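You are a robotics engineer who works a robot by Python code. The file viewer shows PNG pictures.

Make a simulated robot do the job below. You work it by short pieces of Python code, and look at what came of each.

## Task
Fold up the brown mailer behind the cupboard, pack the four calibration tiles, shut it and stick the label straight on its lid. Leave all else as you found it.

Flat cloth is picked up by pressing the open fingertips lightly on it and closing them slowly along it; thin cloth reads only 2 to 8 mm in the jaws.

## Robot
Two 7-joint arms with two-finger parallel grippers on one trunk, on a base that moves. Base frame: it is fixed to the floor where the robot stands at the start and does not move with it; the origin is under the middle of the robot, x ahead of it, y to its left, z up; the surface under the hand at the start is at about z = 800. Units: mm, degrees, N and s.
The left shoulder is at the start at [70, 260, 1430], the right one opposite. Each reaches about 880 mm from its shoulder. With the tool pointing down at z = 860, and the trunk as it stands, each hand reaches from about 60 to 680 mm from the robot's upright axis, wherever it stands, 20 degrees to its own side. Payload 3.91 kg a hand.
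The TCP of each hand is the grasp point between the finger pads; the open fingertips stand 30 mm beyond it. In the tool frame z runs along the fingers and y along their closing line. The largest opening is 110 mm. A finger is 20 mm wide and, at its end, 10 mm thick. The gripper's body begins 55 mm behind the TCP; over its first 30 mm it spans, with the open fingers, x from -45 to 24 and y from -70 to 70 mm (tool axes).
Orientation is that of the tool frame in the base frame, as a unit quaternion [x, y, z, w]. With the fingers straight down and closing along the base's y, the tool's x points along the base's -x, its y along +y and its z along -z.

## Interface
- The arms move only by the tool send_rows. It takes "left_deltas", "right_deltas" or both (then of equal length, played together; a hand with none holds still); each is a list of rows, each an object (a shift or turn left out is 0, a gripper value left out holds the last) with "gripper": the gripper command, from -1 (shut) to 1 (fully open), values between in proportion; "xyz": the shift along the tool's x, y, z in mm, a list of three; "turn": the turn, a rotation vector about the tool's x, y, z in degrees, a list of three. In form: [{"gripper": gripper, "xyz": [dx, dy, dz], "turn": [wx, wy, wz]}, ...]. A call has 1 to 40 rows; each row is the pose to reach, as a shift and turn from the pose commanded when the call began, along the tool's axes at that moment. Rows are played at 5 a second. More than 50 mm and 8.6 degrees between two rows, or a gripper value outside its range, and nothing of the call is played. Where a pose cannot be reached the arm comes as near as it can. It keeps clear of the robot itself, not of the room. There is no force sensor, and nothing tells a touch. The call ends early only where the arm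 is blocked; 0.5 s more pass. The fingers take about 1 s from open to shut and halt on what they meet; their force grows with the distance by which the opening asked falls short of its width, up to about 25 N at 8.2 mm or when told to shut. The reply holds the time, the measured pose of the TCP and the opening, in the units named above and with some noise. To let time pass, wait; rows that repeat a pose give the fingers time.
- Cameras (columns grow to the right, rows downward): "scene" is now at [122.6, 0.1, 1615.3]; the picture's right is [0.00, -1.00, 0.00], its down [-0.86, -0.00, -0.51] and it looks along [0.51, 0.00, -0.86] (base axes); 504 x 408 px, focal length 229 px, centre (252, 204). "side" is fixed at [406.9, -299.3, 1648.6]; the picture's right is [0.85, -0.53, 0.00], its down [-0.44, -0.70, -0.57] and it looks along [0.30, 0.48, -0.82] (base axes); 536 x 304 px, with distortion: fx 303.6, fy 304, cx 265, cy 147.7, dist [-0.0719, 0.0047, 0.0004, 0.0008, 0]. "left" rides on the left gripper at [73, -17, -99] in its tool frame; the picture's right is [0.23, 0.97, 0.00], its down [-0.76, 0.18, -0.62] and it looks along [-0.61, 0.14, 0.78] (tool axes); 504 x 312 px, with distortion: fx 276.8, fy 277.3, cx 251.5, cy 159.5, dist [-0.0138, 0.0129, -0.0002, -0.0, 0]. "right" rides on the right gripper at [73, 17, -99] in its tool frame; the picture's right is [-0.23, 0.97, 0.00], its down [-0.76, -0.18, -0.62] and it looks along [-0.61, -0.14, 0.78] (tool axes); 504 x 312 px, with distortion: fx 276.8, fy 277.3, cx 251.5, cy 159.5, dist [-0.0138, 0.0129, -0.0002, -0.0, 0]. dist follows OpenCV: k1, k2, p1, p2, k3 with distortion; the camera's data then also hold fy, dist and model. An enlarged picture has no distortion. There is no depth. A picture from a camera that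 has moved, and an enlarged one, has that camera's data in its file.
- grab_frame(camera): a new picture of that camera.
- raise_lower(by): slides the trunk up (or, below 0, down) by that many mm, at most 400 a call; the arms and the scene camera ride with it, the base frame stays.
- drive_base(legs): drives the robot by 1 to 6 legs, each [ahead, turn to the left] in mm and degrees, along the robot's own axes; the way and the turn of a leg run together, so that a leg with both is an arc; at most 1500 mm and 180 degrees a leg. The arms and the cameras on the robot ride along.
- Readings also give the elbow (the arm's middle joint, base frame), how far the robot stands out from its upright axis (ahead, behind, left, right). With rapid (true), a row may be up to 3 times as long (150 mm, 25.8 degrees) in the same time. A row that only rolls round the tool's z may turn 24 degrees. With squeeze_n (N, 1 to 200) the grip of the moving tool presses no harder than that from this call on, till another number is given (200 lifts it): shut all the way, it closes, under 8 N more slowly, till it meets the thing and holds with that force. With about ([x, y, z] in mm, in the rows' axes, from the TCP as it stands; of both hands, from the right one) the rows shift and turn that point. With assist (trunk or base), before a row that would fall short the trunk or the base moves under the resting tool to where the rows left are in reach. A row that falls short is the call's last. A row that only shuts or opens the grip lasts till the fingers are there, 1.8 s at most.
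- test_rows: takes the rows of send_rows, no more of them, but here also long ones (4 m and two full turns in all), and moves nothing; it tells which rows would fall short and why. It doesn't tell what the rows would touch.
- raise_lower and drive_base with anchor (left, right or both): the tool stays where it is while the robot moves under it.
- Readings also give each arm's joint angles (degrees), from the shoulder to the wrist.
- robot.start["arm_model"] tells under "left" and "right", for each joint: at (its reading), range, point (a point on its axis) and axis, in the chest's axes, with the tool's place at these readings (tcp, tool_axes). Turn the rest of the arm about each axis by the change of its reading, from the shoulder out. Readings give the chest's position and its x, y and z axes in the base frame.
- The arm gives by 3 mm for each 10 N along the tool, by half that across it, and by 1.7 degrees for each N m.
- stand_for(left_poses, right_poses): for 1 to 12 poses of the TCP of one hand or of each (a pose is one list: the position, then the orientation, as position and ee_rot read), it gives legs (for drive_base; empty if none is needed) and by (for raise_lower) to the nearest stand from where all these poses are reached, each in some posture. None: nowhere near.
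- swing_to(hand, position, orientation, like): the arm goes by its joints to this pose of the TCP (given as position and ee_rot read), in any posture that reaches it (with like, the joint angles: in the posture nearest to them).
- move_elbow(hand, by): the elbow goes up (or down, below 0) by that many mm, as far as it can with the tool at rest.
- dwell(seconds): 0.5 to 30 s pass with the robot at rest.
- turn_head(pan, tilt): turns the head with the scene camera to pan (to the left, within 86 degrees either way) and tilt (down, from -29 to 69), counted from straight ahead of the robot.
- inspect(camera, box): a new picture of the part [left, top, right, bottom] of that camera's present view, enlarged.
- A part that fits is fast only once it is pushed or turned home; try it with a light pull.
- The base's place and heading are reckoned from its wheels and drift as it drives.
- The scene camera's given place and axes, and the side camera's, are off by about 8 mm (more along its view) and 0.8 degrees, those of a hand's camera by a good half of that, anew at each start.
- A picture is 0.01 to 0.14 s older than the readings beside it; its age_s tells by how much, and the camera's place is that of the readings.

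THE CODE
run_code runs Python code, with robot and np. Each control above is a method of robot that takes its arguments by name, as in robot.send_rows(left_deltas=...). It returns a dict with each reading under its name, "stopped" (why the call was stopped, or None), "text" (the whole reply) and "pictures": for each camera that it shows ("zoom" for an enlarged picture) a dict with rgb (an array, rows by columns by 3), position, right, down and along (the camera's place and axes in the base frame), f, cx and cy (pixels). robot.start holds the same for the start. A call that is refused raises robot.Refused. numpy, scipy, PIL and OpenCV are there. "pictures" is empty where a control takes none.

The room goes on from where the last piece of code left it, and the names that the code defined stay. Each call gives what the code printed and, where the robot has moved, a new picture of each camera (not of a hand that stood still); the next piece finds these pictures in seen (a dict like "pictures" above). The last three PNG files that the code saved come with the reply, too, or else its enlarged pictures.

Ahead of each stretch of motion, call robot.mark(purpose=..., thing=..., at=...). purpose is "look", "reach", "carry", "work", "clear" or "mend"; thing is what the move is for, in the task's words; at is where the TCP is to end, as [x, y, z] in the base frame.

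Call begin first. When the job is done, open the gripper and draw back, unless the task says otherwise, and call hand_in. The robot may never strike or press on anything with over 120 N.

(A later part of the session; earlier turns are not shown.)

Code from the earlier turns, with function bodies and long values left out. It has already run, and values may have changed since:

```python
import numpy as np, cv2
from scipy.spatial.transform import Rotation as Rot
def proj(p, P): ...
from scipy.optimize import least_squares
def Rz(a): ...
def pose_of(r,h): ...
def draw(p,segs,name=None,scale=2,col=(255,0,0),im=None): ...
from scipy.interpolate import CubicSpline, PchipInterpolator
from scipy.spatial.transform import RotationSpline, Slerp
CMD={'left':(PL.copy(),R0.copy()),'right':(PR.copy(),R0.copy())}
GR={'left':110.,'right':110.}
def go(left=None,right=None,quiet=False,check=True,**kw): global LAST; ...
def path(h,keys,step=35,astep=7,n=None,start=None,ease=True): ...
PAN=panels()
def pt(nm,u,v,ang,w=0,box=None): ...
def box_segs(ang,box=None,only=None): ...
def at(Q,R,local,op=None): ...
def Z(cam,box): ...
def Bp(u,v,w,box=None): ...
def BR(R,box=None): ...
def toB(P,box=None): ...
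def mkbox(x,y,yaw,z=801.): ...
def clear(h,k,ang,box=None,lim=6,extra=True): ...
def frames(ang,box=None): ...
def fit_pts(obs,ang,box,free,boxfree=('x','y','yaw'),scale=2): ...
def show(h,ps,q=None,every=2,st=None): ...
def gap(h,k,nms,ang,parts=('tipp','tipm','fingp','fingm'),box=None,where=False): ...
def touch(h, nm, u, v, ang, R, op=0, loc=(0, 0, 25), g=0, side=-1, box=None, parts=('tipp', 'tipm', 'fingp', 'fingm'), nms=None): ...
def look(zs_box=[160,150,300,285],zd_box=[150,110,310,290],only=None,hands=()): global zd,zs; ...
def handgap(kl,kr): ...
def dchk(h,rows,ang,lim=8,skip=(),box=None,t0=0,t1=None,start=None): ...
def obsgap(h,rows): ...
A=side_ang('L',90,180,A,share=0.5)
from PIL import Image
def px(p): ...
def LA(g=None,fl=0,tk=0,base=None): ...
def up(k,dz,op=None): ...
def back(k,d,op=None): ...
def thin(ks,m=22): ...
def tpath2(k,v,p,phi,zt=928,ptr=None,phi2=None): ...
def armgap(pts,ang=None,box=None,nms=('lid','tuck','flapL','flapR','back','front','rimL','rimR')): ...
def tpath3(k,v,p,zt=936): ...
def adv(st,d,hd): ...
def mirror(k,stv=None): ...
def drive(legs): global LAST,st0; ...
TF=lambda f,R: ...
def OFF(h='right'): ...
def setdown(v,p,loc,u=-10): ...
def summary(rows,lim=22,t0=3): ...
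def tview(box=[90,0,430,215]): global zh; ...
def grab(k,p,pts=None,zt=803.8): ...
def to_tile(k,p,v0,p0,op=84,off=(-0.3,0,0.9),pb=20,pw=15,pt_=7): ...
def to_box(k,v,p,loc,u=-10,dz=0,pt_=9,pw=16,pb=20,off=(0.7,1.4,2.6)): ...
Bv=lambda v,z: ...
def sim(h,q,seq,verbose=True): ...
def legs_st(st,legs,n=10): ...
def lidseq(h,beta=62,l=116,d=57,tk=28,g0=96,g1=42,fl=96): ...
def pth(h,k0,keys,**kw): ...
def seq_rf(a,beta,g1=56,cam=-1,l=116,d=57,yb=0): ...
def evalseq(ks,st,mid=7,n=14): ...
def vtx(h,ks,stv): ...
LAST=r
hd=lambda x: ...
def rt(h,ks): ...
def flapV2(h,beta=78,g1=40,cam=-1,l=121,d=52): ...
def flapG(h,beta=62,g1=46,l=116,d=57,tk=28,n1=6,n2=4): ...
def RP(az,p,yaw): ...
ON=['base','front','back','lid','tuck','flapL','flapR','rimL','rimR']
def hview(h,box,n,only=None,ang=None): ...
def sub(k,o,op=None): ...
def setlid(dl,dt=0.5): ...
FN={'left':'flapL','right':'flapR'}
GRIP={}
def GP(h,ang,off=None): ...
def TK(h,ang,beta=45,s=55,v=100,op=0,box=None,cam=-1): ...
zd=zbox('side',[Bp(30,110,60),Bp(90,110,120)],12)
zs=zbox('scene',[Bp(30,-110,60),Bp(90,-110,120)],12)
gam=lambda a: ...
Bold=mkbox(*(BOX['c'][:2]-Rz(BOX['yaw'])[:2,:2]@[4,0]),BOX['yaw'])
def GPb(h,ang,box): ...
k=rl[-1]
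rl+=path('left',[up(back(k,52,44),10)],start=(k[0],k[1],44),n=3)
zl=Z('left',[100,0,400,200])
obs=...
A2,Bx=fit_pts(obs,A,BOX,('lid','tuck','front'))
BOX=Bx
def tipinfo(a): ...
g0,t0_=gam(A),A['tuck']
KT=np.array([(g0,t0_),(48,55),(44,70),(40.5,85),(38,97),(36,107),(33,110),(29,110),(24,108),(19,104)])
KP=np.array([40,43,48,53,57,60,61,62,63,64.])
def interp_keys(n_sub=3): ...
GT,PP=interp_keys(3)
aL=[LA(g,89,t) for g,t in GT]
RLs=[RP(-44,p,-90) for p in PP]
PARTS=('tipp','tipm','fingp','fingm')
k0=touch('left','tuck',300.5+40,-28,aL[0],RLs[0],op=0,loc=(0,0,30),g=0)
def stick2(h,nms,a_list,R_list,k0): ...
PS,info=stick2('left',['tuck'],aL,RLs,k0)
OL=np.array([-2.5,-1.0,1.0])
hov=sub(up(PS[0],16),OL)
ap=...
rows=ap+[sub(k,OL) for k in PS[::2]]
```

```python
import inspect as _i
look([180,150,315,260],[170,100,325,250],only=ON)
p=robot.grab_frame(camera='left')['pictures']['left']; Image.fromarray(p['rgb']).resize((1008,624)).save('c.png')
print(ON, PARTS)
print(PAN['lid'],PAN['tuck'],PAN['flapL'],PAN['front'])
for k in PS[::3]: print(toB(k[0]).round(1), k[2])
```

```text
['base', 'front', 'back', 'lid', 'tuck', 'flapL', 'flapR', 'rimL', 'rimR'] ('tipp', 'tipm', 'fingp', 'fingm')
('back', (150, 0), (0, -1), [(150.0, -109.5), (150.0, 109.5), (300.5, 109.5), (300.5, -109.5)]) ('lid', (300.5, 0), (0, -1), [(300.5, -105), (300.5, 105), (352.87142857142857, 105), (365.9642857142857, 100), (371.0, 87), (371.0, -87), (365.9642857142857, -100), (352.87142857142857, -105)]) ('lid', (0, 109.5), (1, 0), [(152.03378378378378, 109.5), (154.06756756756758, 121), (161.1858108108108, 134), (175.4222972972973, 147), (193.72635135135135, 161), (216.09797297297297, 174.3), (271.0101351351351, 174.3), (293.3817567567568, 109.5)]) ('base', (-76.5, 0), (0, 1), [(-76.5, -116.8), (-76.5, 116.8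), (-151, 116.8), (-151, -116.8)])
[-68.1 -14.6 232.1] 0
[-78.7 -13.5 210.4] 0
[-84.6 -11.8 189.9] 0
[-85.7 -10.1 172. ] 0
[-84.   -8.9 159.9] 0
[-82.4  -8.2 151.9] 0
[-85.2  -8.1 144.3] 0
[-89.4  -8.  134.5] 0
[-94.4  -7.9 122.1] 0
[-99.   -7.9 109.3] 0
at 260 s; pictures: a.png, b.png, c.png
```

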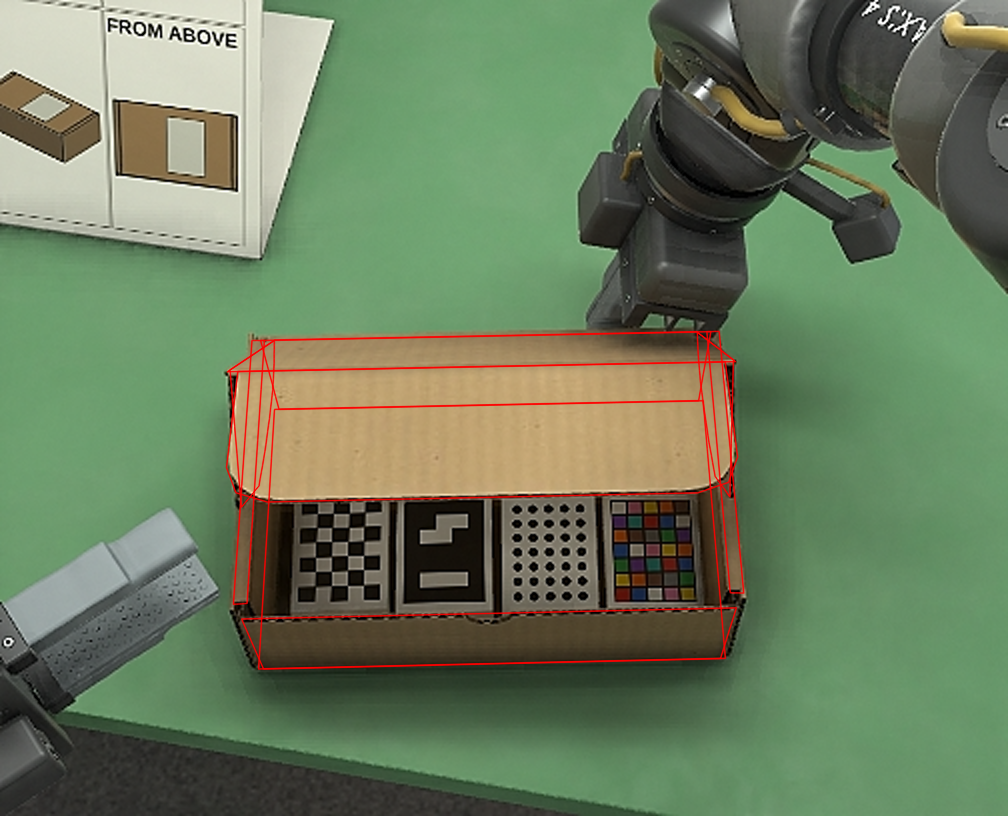

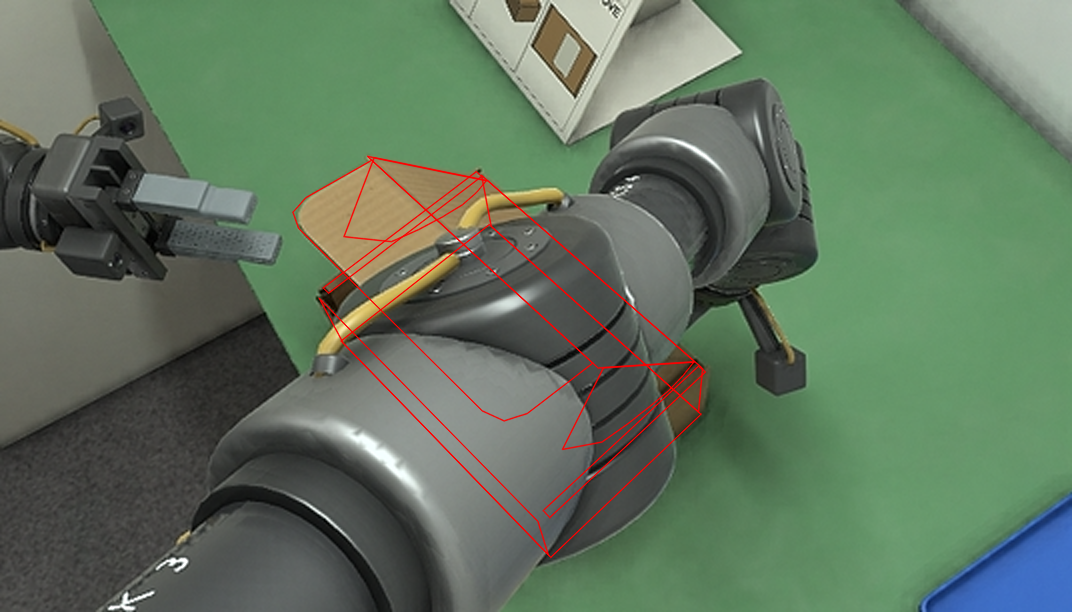

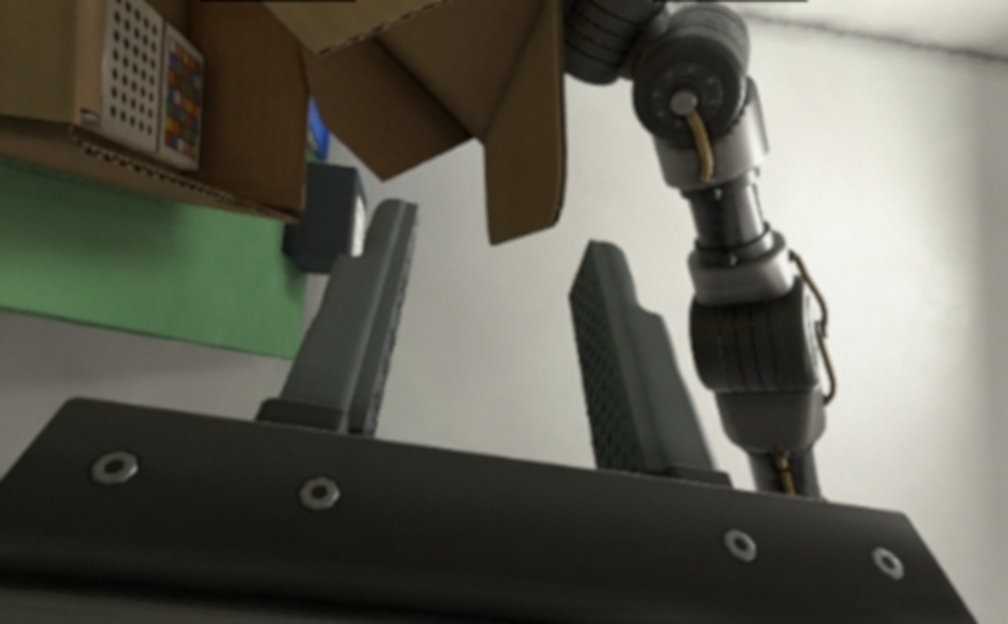

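```python
aL=[LA(g,89,t) for g,t in GT]
def build(s0,v0,p0,p1,az=-44):
    ps=np.interp(GT[:,1] if False else np.arange(len(GT)),[0,16,len(GT)-1],[p0,p1,p1])
    Rl=[RP(az,p,-90) for p in ps]
    k0=touch('left','tuck',300.5+s0,v0,aL[0],Rl[0],parts=PARTS)
    P_,info=stick2('left',['tuck'],aL,Rl,k0)
    return P_,info
for args in [(44,-30,40,64),(44,-30,45,76),(50,-30,45,76)]:
    P_,info=build(*args)
    print(args,[ (round(float(i[0][0]-300.5)),round(float(i[0][1]))) for i in info[::2]])
    print('   loc',[tuple(i[1].round(0)) for i in info[::5]])
    print('   end',toB(P_[-1][0]).round(1),[c for c in clear('left',P_[-1],aL[-1],lim=12)])
for a in aL[12::2]: print(round(gam(a),1),round(a['tuck']),tipinfo(a))
```

```text
(44, -30, 40, 64) [(52, -34), (39, -21), (38, -20), (38, -20), (38, -20), (38, -20), (38, -20), (38, -20), (20, -26), (20, -26), (18, -26), (18, -26), (18, -26), (18, -26)]
   loc [(np.float64(-11.0), np.float64(-11.0), np.float64(31.0)), (np.float64(11.0), np.float64(-10.0), np.float64(31.0)), (np.float64(11.0), np.float64(-10.0), np.float64(31.0)), (np.float64(11.0), np.float64(9.0), np.float64(31.0)), (np.float64(11.0), np.float64(10.0), np.float64(30.0)), (np.float64(11.0), np.float64(10.0), np.float64(30.0))]
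   end [-99.  -11.3 108.6] ['tipm/front 11', 'tipp/tuck 0', 'tipm/tuck 3']
(44, -30, 45, 76) [(51, -34), (38, -21), (38, -21), (38, -21), (38, -21), (38, -20), (38, -20), (36, -21), (34, -21), (33, -21), (32, -21), (21, -22), (18, -24), (18, -24)]
   loc [(np.float64(-10.0), np.float64(-11.0), np.float64(31.0)), (np.float64(9.0), np.float64(-10.0), np.float64(31.0)), (np.float64(11.0), np.float64(-11.0), np.float64(30.0)), (np.float64(10.0), np.float64(-8.0), np.float64(31.0)), (np.float64(11.0), np.float64(-5.0), np.float64(31.0)), (np.float64(10.0), np.float64(9.0), np.float64(31.0))]
   end [-98.9  -8.8 103.1] ['tipm/front 11', 'tipp/tuck 0', 'tipm/tuck 1']
(50, -30, 45, 76) [(57, -34), (44, -21), (44, -21), (44, -21), (44, -21), (44, -20), (44, -20), (42, -21), (40, -21), (39, -21), (38, -21), (27, -22), (24, -24), (24, -24)]
   loc [(np.float64(-10.0), np.float64(-11.0), np.float64(31.0)), (np.float64(9.0), np.float64(-10.0), np.float64(31.0)), (np.float64(11.0), np.float64(-11.0), np.float64(30.0)), (np.float64(10.0), np.float64(-8.0), np.float64(31.0)), (np.float64(11.0), np.float64(-5.0), np.float64(31.0)), (np.float64(10.0), np.float64(9.0), np.float64(31.0))]
   end [-99.4  -8.8  97.1] ['tipm/front 5', 'tipp/tuck 0', 'tipm/tuck 1']
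38.0 97 (array([-79.7,  -0. , 105.7]), array([-80.6,  -0. ,  74.4]))
36.7 105 (array([-72. ,   0. ,  98.2]), array([-80.6,  -0. ,  74.4]))
35.1 108 (array([-68.1,  -0. ,  92.5]), array([-80.6,  -0. ,  74.4]))
33.0 110 (array([-66.9,   0. ,  86.8]), array([-80.6,  -0. ,  74.4]))
30.4 110 (array([-67.3,   0. ,  80.4]), array([-80.6,  -0. ,  74.4]))
27.4 110 (array([-67.9,  -0. ,  72.9]), array([-80.6,  -0. ,  74.4]))
24.0 108 (array([-69.6,  -0. ,  64.6]), array([-80.6,  -0. ,  74.4]))
20.7 106 (array([-71.8,   0. ,  56.4]), array([-80.6,  -0. ,  74.4]))
at 260 s; pictures: none, as the robot has not moved
```

```python
kr=(*pose_of(LAST,'right'),0)
for k in ap: print(toB(k[0]).round(0),round(k[2]))
for args in [(50,-50,45,76),(50,-58,45,74)]:
    P_,info=build(*args)
    hov_=back(P_[0],22)
    print(args,[ (round(float(i[0][0]-300.5)),round(float(i[0][1]))) for i in info[::2]])
    print(' handgap',[np.round(handgap(k,kr)[0]) if isinstance(handgap(k,kr),tuple) else np.round(handgap(k,kr)) for k in P_[::6]])
    print(rt('left',ap[:5]+[hov_]+P_[::2]+[P_[-1]]))
```

```text
[-113.  144.  191.] 37
[-112.  142.  205.] 28
[-111.  138.  220.] 18
[-108.  128.  232.] 11
[-99. 103. 245.] 8
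[-88.  70. 255.] 4
[-78.  38. 259.] 0
[-71.  11. 255.] 0
[-65. -14. 247.] 0
(50, -50, 45, 76) [(57, -54), (44, -40), (44, -40), (44, -40), (44, -40), (44, -40), (42, -40), (42, -40), (42, -40), (42, -40), (40, -40), (24, -44), (24, -44), (22, -44)]
 handgap [np.int64(91), np.int64(100), np.int64(95), np.int64(94), np.int64(106)]
ok
(50, -58, 45, 74) [(57, -63), (44, -48), (44, -48), (44, -48), (44, -48), (44, -48), (42, -48), (42, -48), (42, -48), (42, -48), (27, -51), (22, -52), (22, -52), (22, -52)]
 handgap [np.int64(88), np.int64(98), np.int64(94), np.int64(92), np.int64(104)]
ok
at 260 s; pictures: scene, side
```

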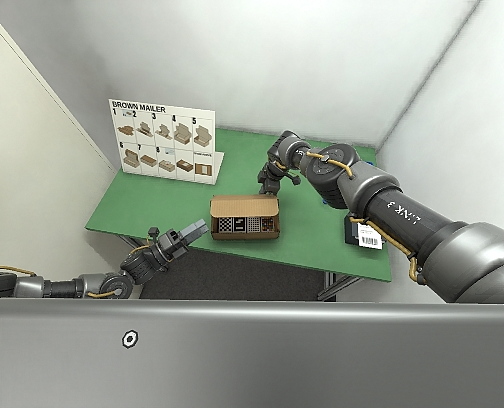

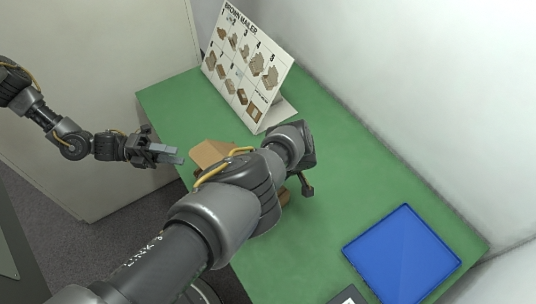

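```python
PS,info=build(50,-50,45,76)
hov=back(PS[0],16)
hov=(PS[0][0]+np.array([0,0,16.]),PS[0][1],0)
k_now=(CMD['left'][0],CMD['left'][1],GR['left'])
print(toB(k_now[0]).round(0))
Rmid=Slerp([0,1],Rot.from_matrix([k_now[1],hov[1]]))
ap=path('left',[(Bp(-116,142,232),Rmid(0.3).as_matrix(),14),(Bp(-98,70,264),Rmid(0.7).as_matrix(),0),sub(hov,OL)],step=38,astep=7)
print(len(ap)); dchk('left',ap,A,lim=25,t0=1)
for i in range(0,len(PS),3): print(i,round(gam(aL[i])),clear('left',PS[i],aL[i],lim=14), obsgap('left',PS[i]) if False else '')
print(rt('left',ap+[sub(k,OL) for k in PS[::1]]))
q=show('left',ap+PS,every=4)
```

```text
[-113.  144.  179.]
10
left closest (mm,row,lag): {'tipm/tuck': (15.0, 10.0, 0), 'tipp/tuck': (23.0, 10.0, 0)}
0 52 ['tipp/tuck 8', 'tipm/tuck 0'] 
3 48 ['tipp/tuck 7', 'tipm/tuck 0'] 
6 44 ['tipp/tuck 6', 'tipm/tuck 1'] 
9 40 ['tipp/tuck 4', 'tipm/tuck 1'] 
12 38 ['tipp/tuck 2', 'tipm/tuck 1'] 
15 36 ['tipp/tuck 1', 'tipm/tuck 1'] 
18 33 ['tipp/tuck 1', 'tipm/tuck 1'] 
21 29 ['tipp/tuck 0', 'tipm/tuck 0'] 
24 24 ['tipp/tuck 1', 'tipm/tuck 1'] 
27 19 ['tipm/front 5', 'tipp/tuck 1', 'tipm/tuck 1'] 
ok
   4 [ 430.  196. 1047.] [ 32.  55. -95. 122.  28. -14. -53.] elb [ 152.  552. 1225.] err 0
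   8 [ 482.   90. 1061.] [ 52.  35. -96. 124.  -4. -56. -20.] elb [ 299.  474. 1225.] err 0
   12 [ 497.   40. 1025.] [ 54.  24. -99. 115. -13. -59.  -7.] elb [ 344.  414. 1219.] err 0
   16 [486.  40. 993.] [  48.   24. -110.  111.   26.  -52.  -36.] elb [ 315.  413. 1186.] err 0
   20 [484.  42. 965.] [  43.   23. -114.  103.   41.  -40.  -45.] elb [ 290.  404. 1159.] err 0
   24 [488.  45. 947.] [  38.   22. -115.   95.   48.  -28.  -47.] elb [ 273.  393. 1141.] err 0
   28 [489.  47. 935.] [  35.   20. -115.   88.   53.  -19.  -46.] elb [ 261.  380. 1127.] err 0
   32 [486.  46. 922.] [  34.   20. -115.   85.   53.  -18.  -45.] elb [ 256.  374. 1122.] err 0
   36 [480.  45. 907.] [  32.   19. -115.   81.   54.  -16.  -44.] elb [ 249.  366. 1115.] err 0
   38 [477.  44. 898.] [  32.   18. -115.   79.   54.  -15.  -44.] elb [ 245.  362. 1111.] err 0
at 260 s; pictures: scene, side
```

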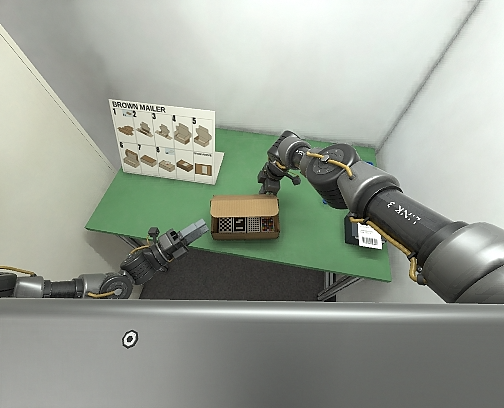

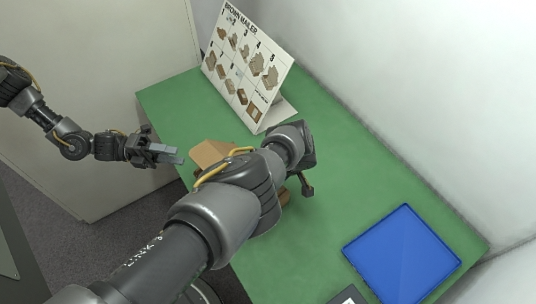

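```python
robot.mark(purpose='reach',thing="the mailer's tuck flap",at=[float(x) for x in hov[0]])
go(left=ap,quiet=True)
print(OFF('left'),OFF('right'))
OL=OFF('left').copy()
rows=[sub(PS[i],OL) for i in (0,2,4,6,8,10,12,13)]
robot.mark(purpose='work',thing="shut the mailer: fold the tuck flap in",at=[float(x) for x in PS[13][0]])
go(left=rows)
print(OFF('left'),OFF('right'))
A_prev=dict(A); A=dict(aL[13])
look([180,150,315,260],[170,100,325,250],only=ON,hands=('left',))
p=robot.grab_frame(camera='left')['pictures']['left']; Image.fromarray(p['rgb']).resize((1008,624)).save('c.png')
```

```text
[-3.97703121 -1.33355045  1.76168641] [-0.55112048 -1.67099668  3.34066137]
left at [486.7  43.7 948. ] off cmd [-4.9 -2.7  2.4] rot off [-0.2 -0.6 -0.8] open 0.2 q [  39.   22. -116.   95.   49.  -27.  -47.] elbow [ 275.  393. 1139.]
right at [670.7  43.1 888.8] off cmd [1.  0.3 4.8] rot off [ 0.  -0.2 -0. ] open 0.0 q [  65.  -11. -132.   18.  -38.   34.   52.] elbow [ 476. -118. 1261.]
t 265.5 stopped None chest [57.2, -26.9, 1431.3]
[-4.94820258 -2.72094425  2.44270835] [1.04887952 0.32900332 4.84066137]
at 266 s; pictures: scene, left, side, a.png, b.png, c.png
```

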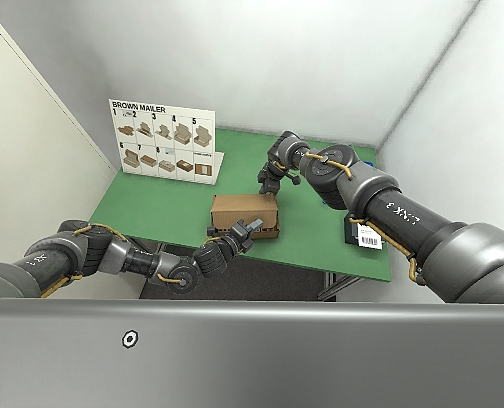

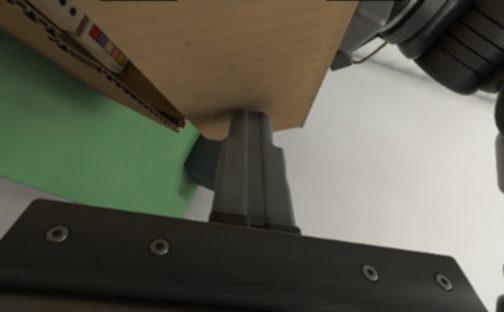

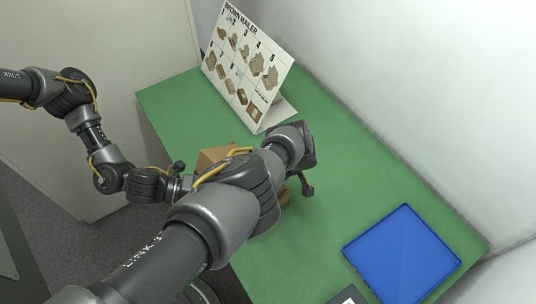

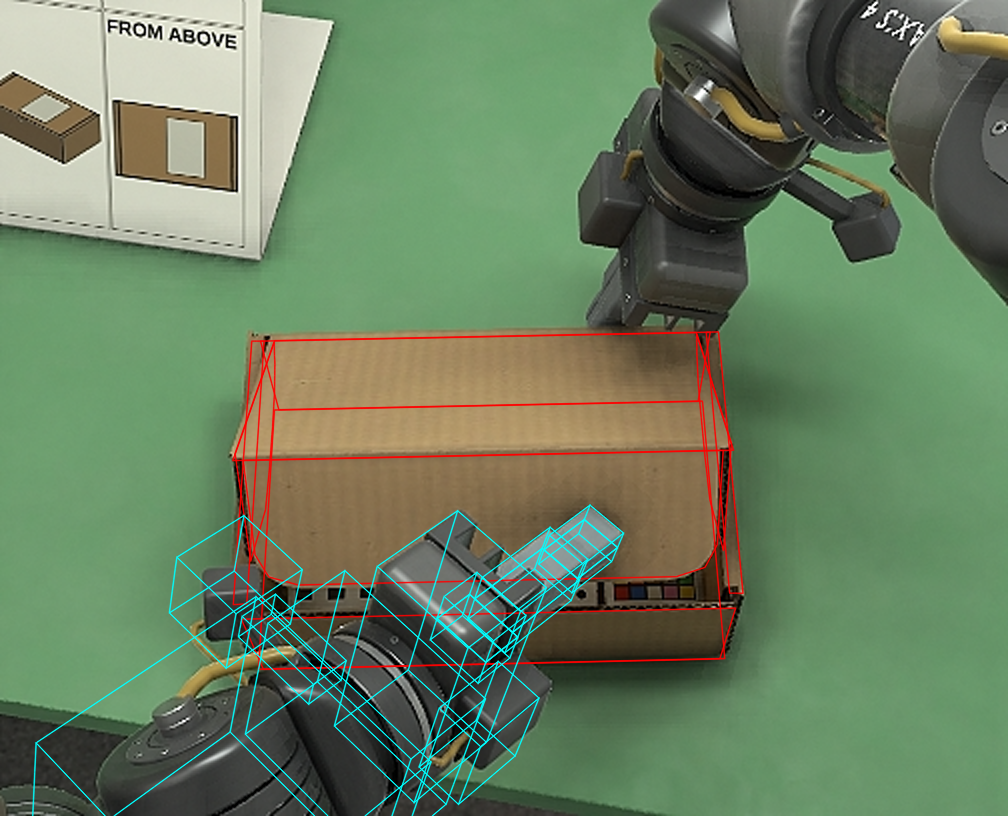

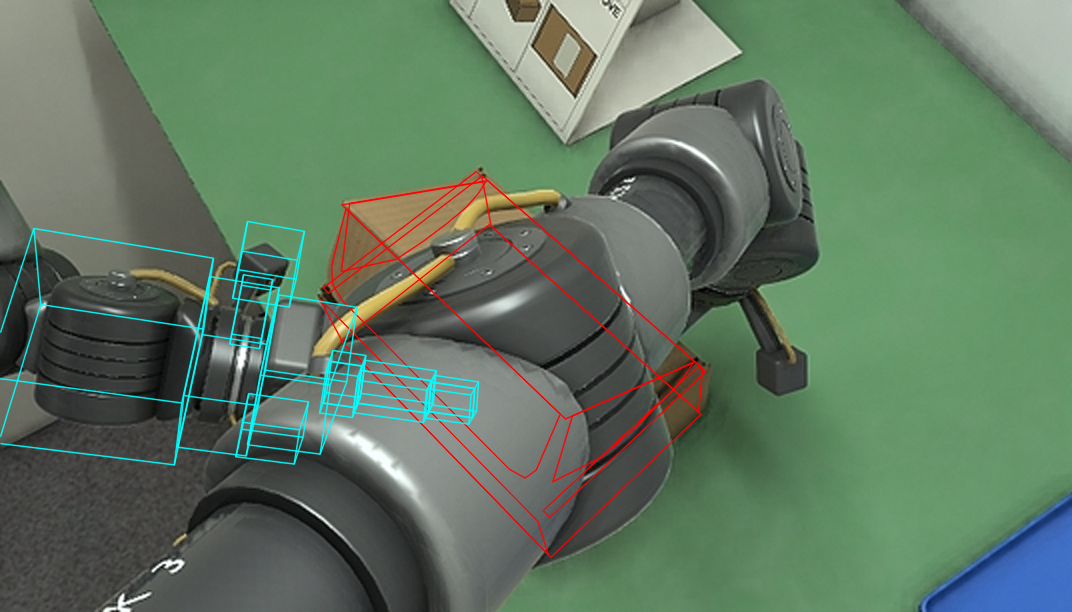

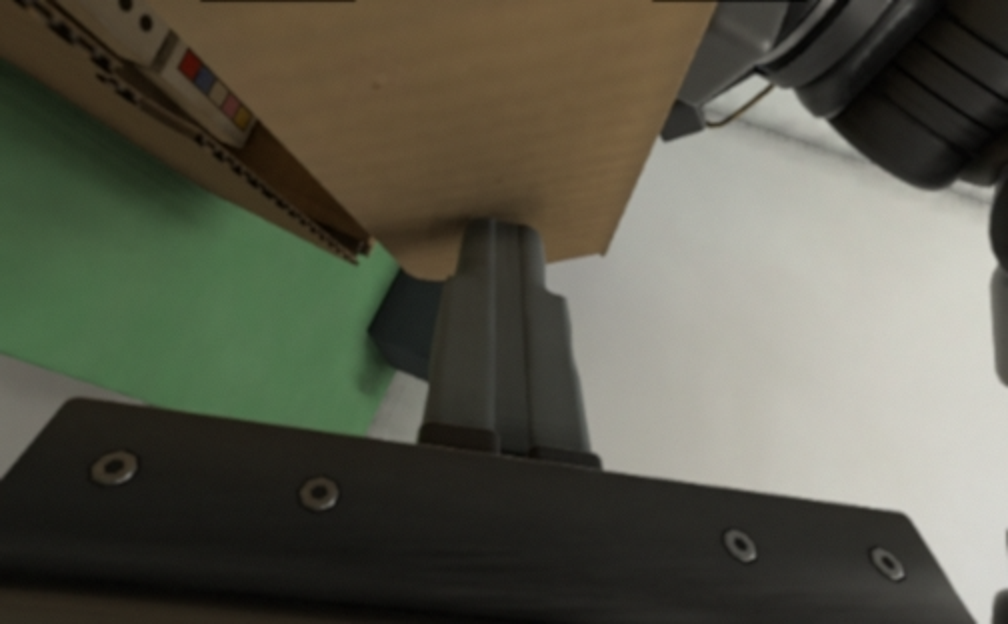

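```python
zs=Z('scene',[245,195,295,250]); 
Image.fromarray(zs['rgb']).save('a.png')
Image.fromarray(draw(zs,box_segs(A,BOX,only=ON))).save('b.png')
zl=Z('left',[0,0,400,200]); Image.fromarray(draw(zl,box_segs(A,BOX,only=ON))).save('c.png')
print(zs['rgb'].shape, zl['rgb'].shape)
```

```text
(408, 504, 3) (313, 504, 3)
at 266 s; pictures: a.png, b.png, c.png
```

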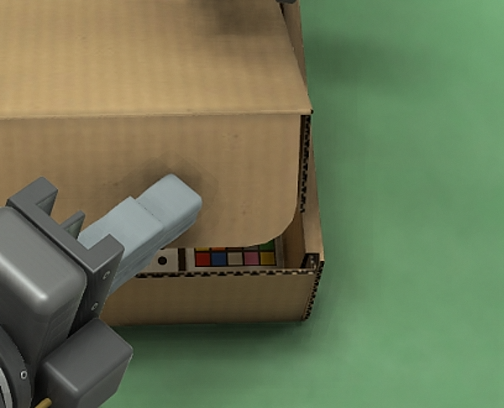

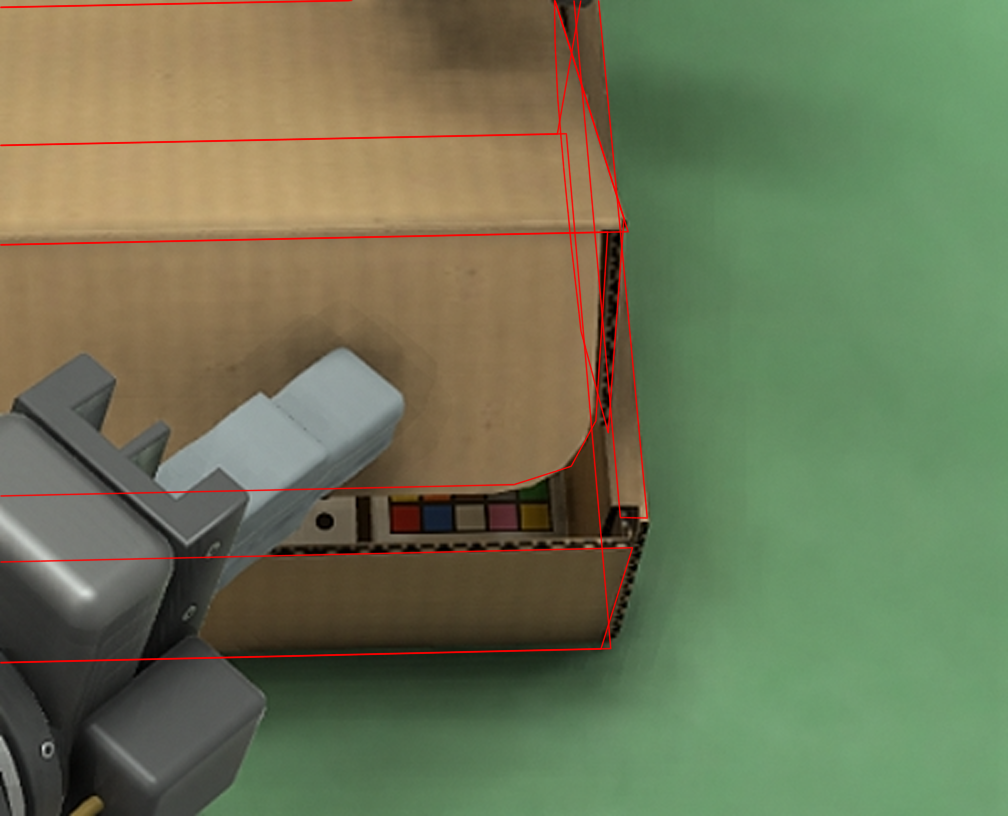

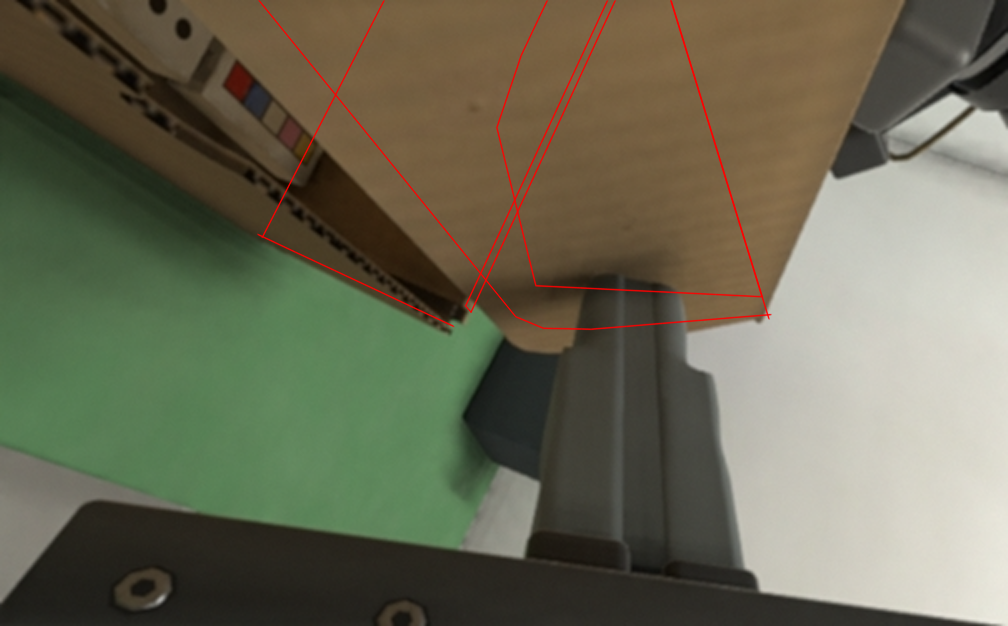

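```python
def linefit(obs,lines,ang,box,free,boxfree=()):
    def un(x):
        b=dict(box); b['c']=np.array(box['c'],float); a=dict(ang)
        for k,v in zip(boxfree,x):
            if k in 'xyz': b['c']['xyz'.index(k)]=v
            else: b[k]=v
        for k,v in zip(free,x[len(boxfree):]): a[k]=v
        return a,b
    x0=[box['c']['xyz'.index(k)] if k in 'xyz' else box.get(k,0) for k in boxfree]+[ang[k] for k in free]
    P2=lambda p,X:(proj(p,X)[0]+0.5)*2-0.5
    def f(x):
        a,b=un(x); r=[]
        for p,nm,u,v,x_,y_ in obs: r+=list(P2(p,pt(nm,u,v,a,box=b))-[x_,y_])
        for p,nm,e0,e1,pts in lines:
            q0,q1=P2(p,pt(nm,*e0,a,box=b)),P2(p,pt(nm,*e1,a,box=b)); d=(q1-q0)/np.linalg.norm(q1-q0)
            r+=[float(d[0]*(q[1]-q0[1])-d[1]*(q[0]-q0[0])) for q in pts]
        return np.r_[r,0.01*(np.array(x)-x0)]
    s=least_squares(f,x0,loss='soft_l1',f_scale=2); a,b=un(s.x)
    print(dict(zip(list(boxfree)+list(free),s.x.round(1))),'gam',round(gam(a),1),'res',s.fun[:-len(x0)].round(0)); return a,b
a1,_=linefit([(zs,'lid',300.5,-109.5,624,226),(zl,'lid',300.5,-109.5,762,318)],[(zl,'tuck',(371,-87),(371,-40),[(215,38),(505,337)]),(zs,'tuck',(371,-87),(371,-40),[(400,494),(480,493)])],A,BOX,('lid','tuck'))
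print(tipinfo(a1))
kl=(*pose_of(LAST,'left'),0); print(gap('left',kl,['tuck'],a1,PARTS,where=True))
```

```text
{'lid': np.float64(51.4), 'tuck': np.float64(92.2)} gam 37.6 res [ 4.  2.  9. -0. -2. -0. 18. 17.]
(array([-84.9,  -0. , 107.8]), array([-80.6,  -0. ,  74.4]))
(np.float64(-3.203349635746358), 'tuck', array([342.5, -42. ]), 'tipm', array([ 7.74665036, -7.44328295, 27.12963838]))
at 266 s; pictures: none, as the robot has not moved
```

```python
uh=BR(np.eye(3))[:,0]
ex=lambda i:min(3.5,(i-13)*1.2)
rows=[sub(PS[i],OL-ex(i)*uh) for i in (15,17,18)]
robot.mark(purpose='work',thing="shut the mailer: tuck flap inside the front wall",at=[float(x) for x in PS[18][0]])
go(left=rows)
A=dict(aL[18])
zs=Z('scene',[245,195,295,250]); 
Image.fromarray(draw(zs,box_segs(A,BOX,only=ON))).save('b.png')
zl=Z('left',[0,0,400,200]); Image.fromarray(draw(zl,box_segs(A,BOX,only=ON))).save('c.png')
zs2=Z('scene',[180,150,315,260]); Image.fromarray(draw(zs2,box_segs(A,BOX,only=ON))).save('a.png')
```

```text
left at [491.6  45.5 931.1] off cmd [-4.6 -3.2  0.9] rot off [ 0.  -0.7 -0.6] open 0.2 q [  36.   20. -115.   86.   53.  -18.  -46.] elbow [ 265.  378. 1125.]
right at [670.8  42.9 889. ] off cmd [1.1 0.1 5. ] rot off [-0.  -0.2 -0. ] open 0.0 q [  65.  -11. -132.   18.  -38.   34.   52.] elbow [ 477. -119. 1256.]
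t 266.5 stopped None chest [57.0, -26.9, 1431.3]
at 267 s; pictures: scene, left, side, b.png, c.png, a.png
```

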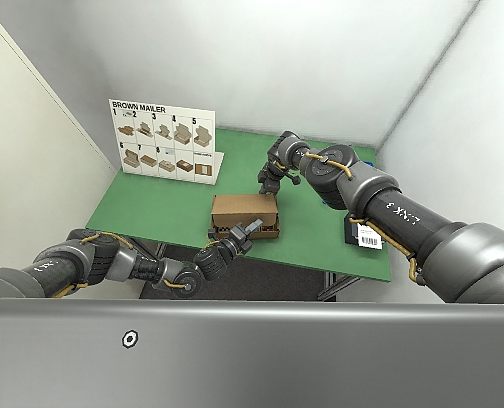

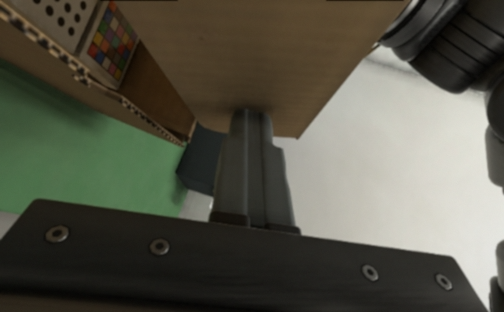

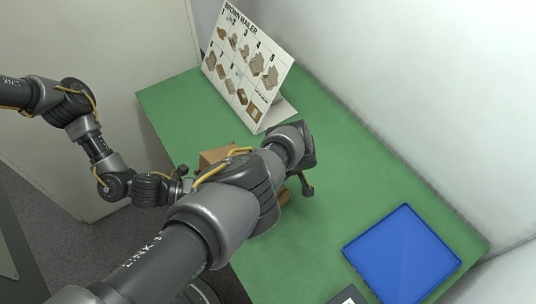

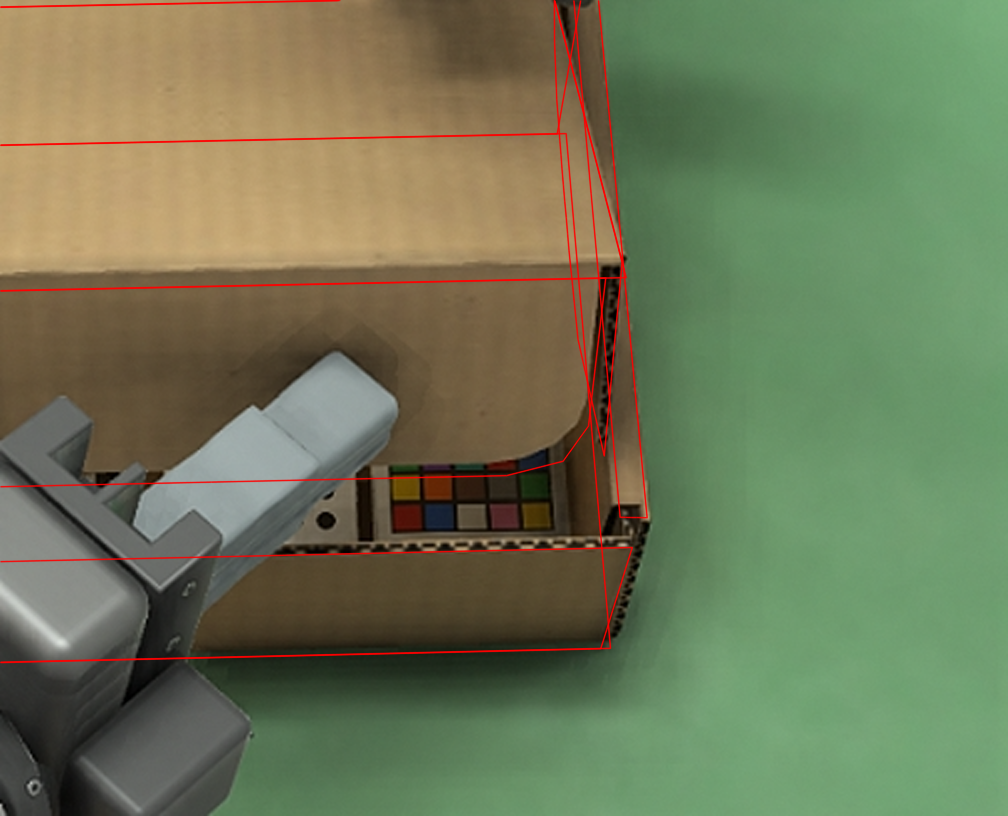

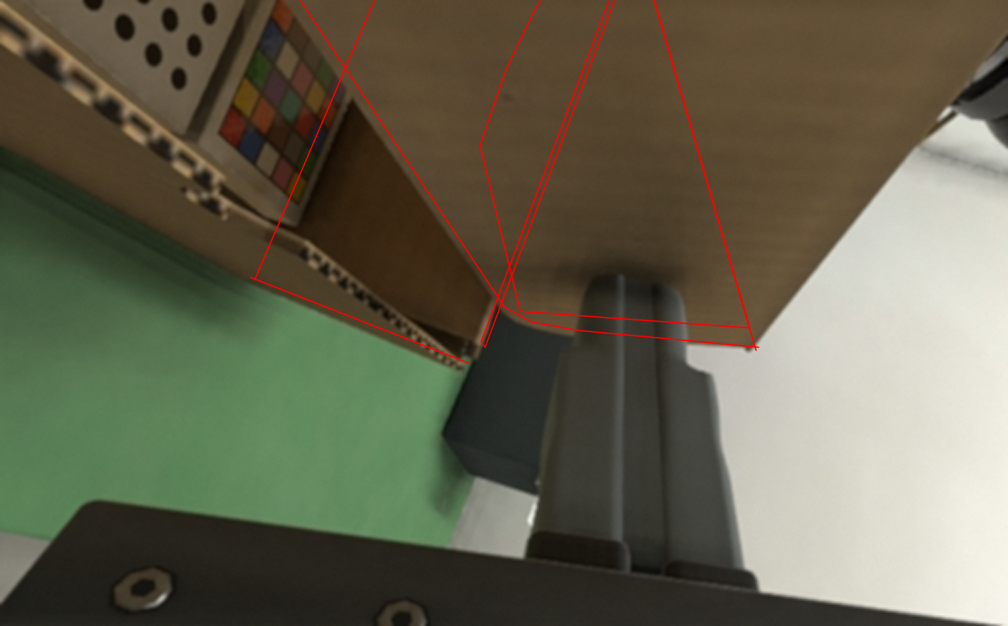

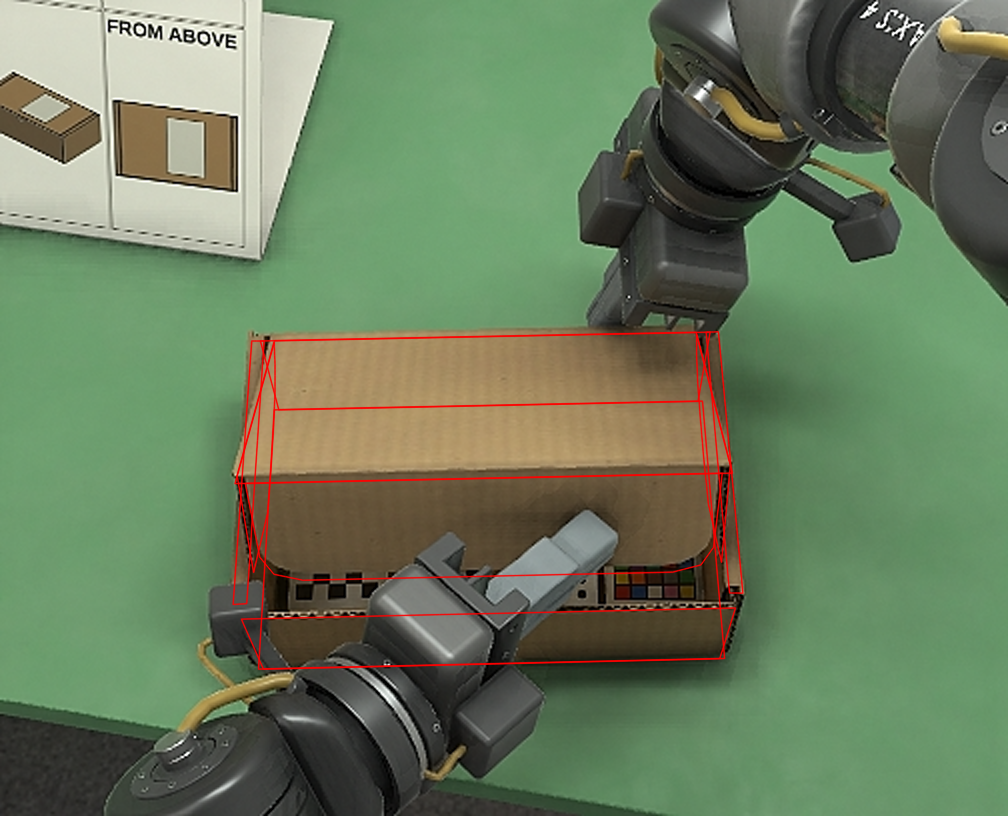

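```python
rows=[sub(PS[i],OL-e*uh) for i,e in ((20,3.5),(22,3.2),(24,2.8),(26,2.2),(27,2.0))]
robot.mark(purpose='work',thing="shut the mailer: tuck flap down behind the front wall",at=[float(x) for x in PS[27][0]])
go(left=rows)
A=dict(aL[27])
zs=Z('scene',[245,195,295,250]); 
Image.fromarray(draw(zs,box_segs(A,BOX,only=ON))).save('b.png')
zl=Z('left',[0,0,400,200]); Image.fromarray(draw(zl,box_segs(A,BOX,only=ON))).save('c.png')
zs2=Z('scene',[180,150,315,260]); Image.fromarray(draw(zs2,box_segs(A,BOX,only=ON))).save('a.png')
```

```text
left at [478.4  43.8 899.7] off cmd [-4.7 -2.   3.1] rot off [-0.  -0.4 -0.2] open 0.2 q [  32.   18. -116.   79.   54.  -15.  -43.] elbow [ 247.  364. 1109.]
right at [670.8  43.  889. ] off cmd [1.1 0.2 5. ] rot off [-0.  -0.2 -0. ] open 0.0 q [  65.  -11. -131.   19.  -38.   34.   51.] elbow [ 479. -119. 1258.]
t 267.8 stopped None chest [58.1, -27.0, 1431.0]
at 268 s; pictures: scene, left, side, b.png, c.png, a.png
```

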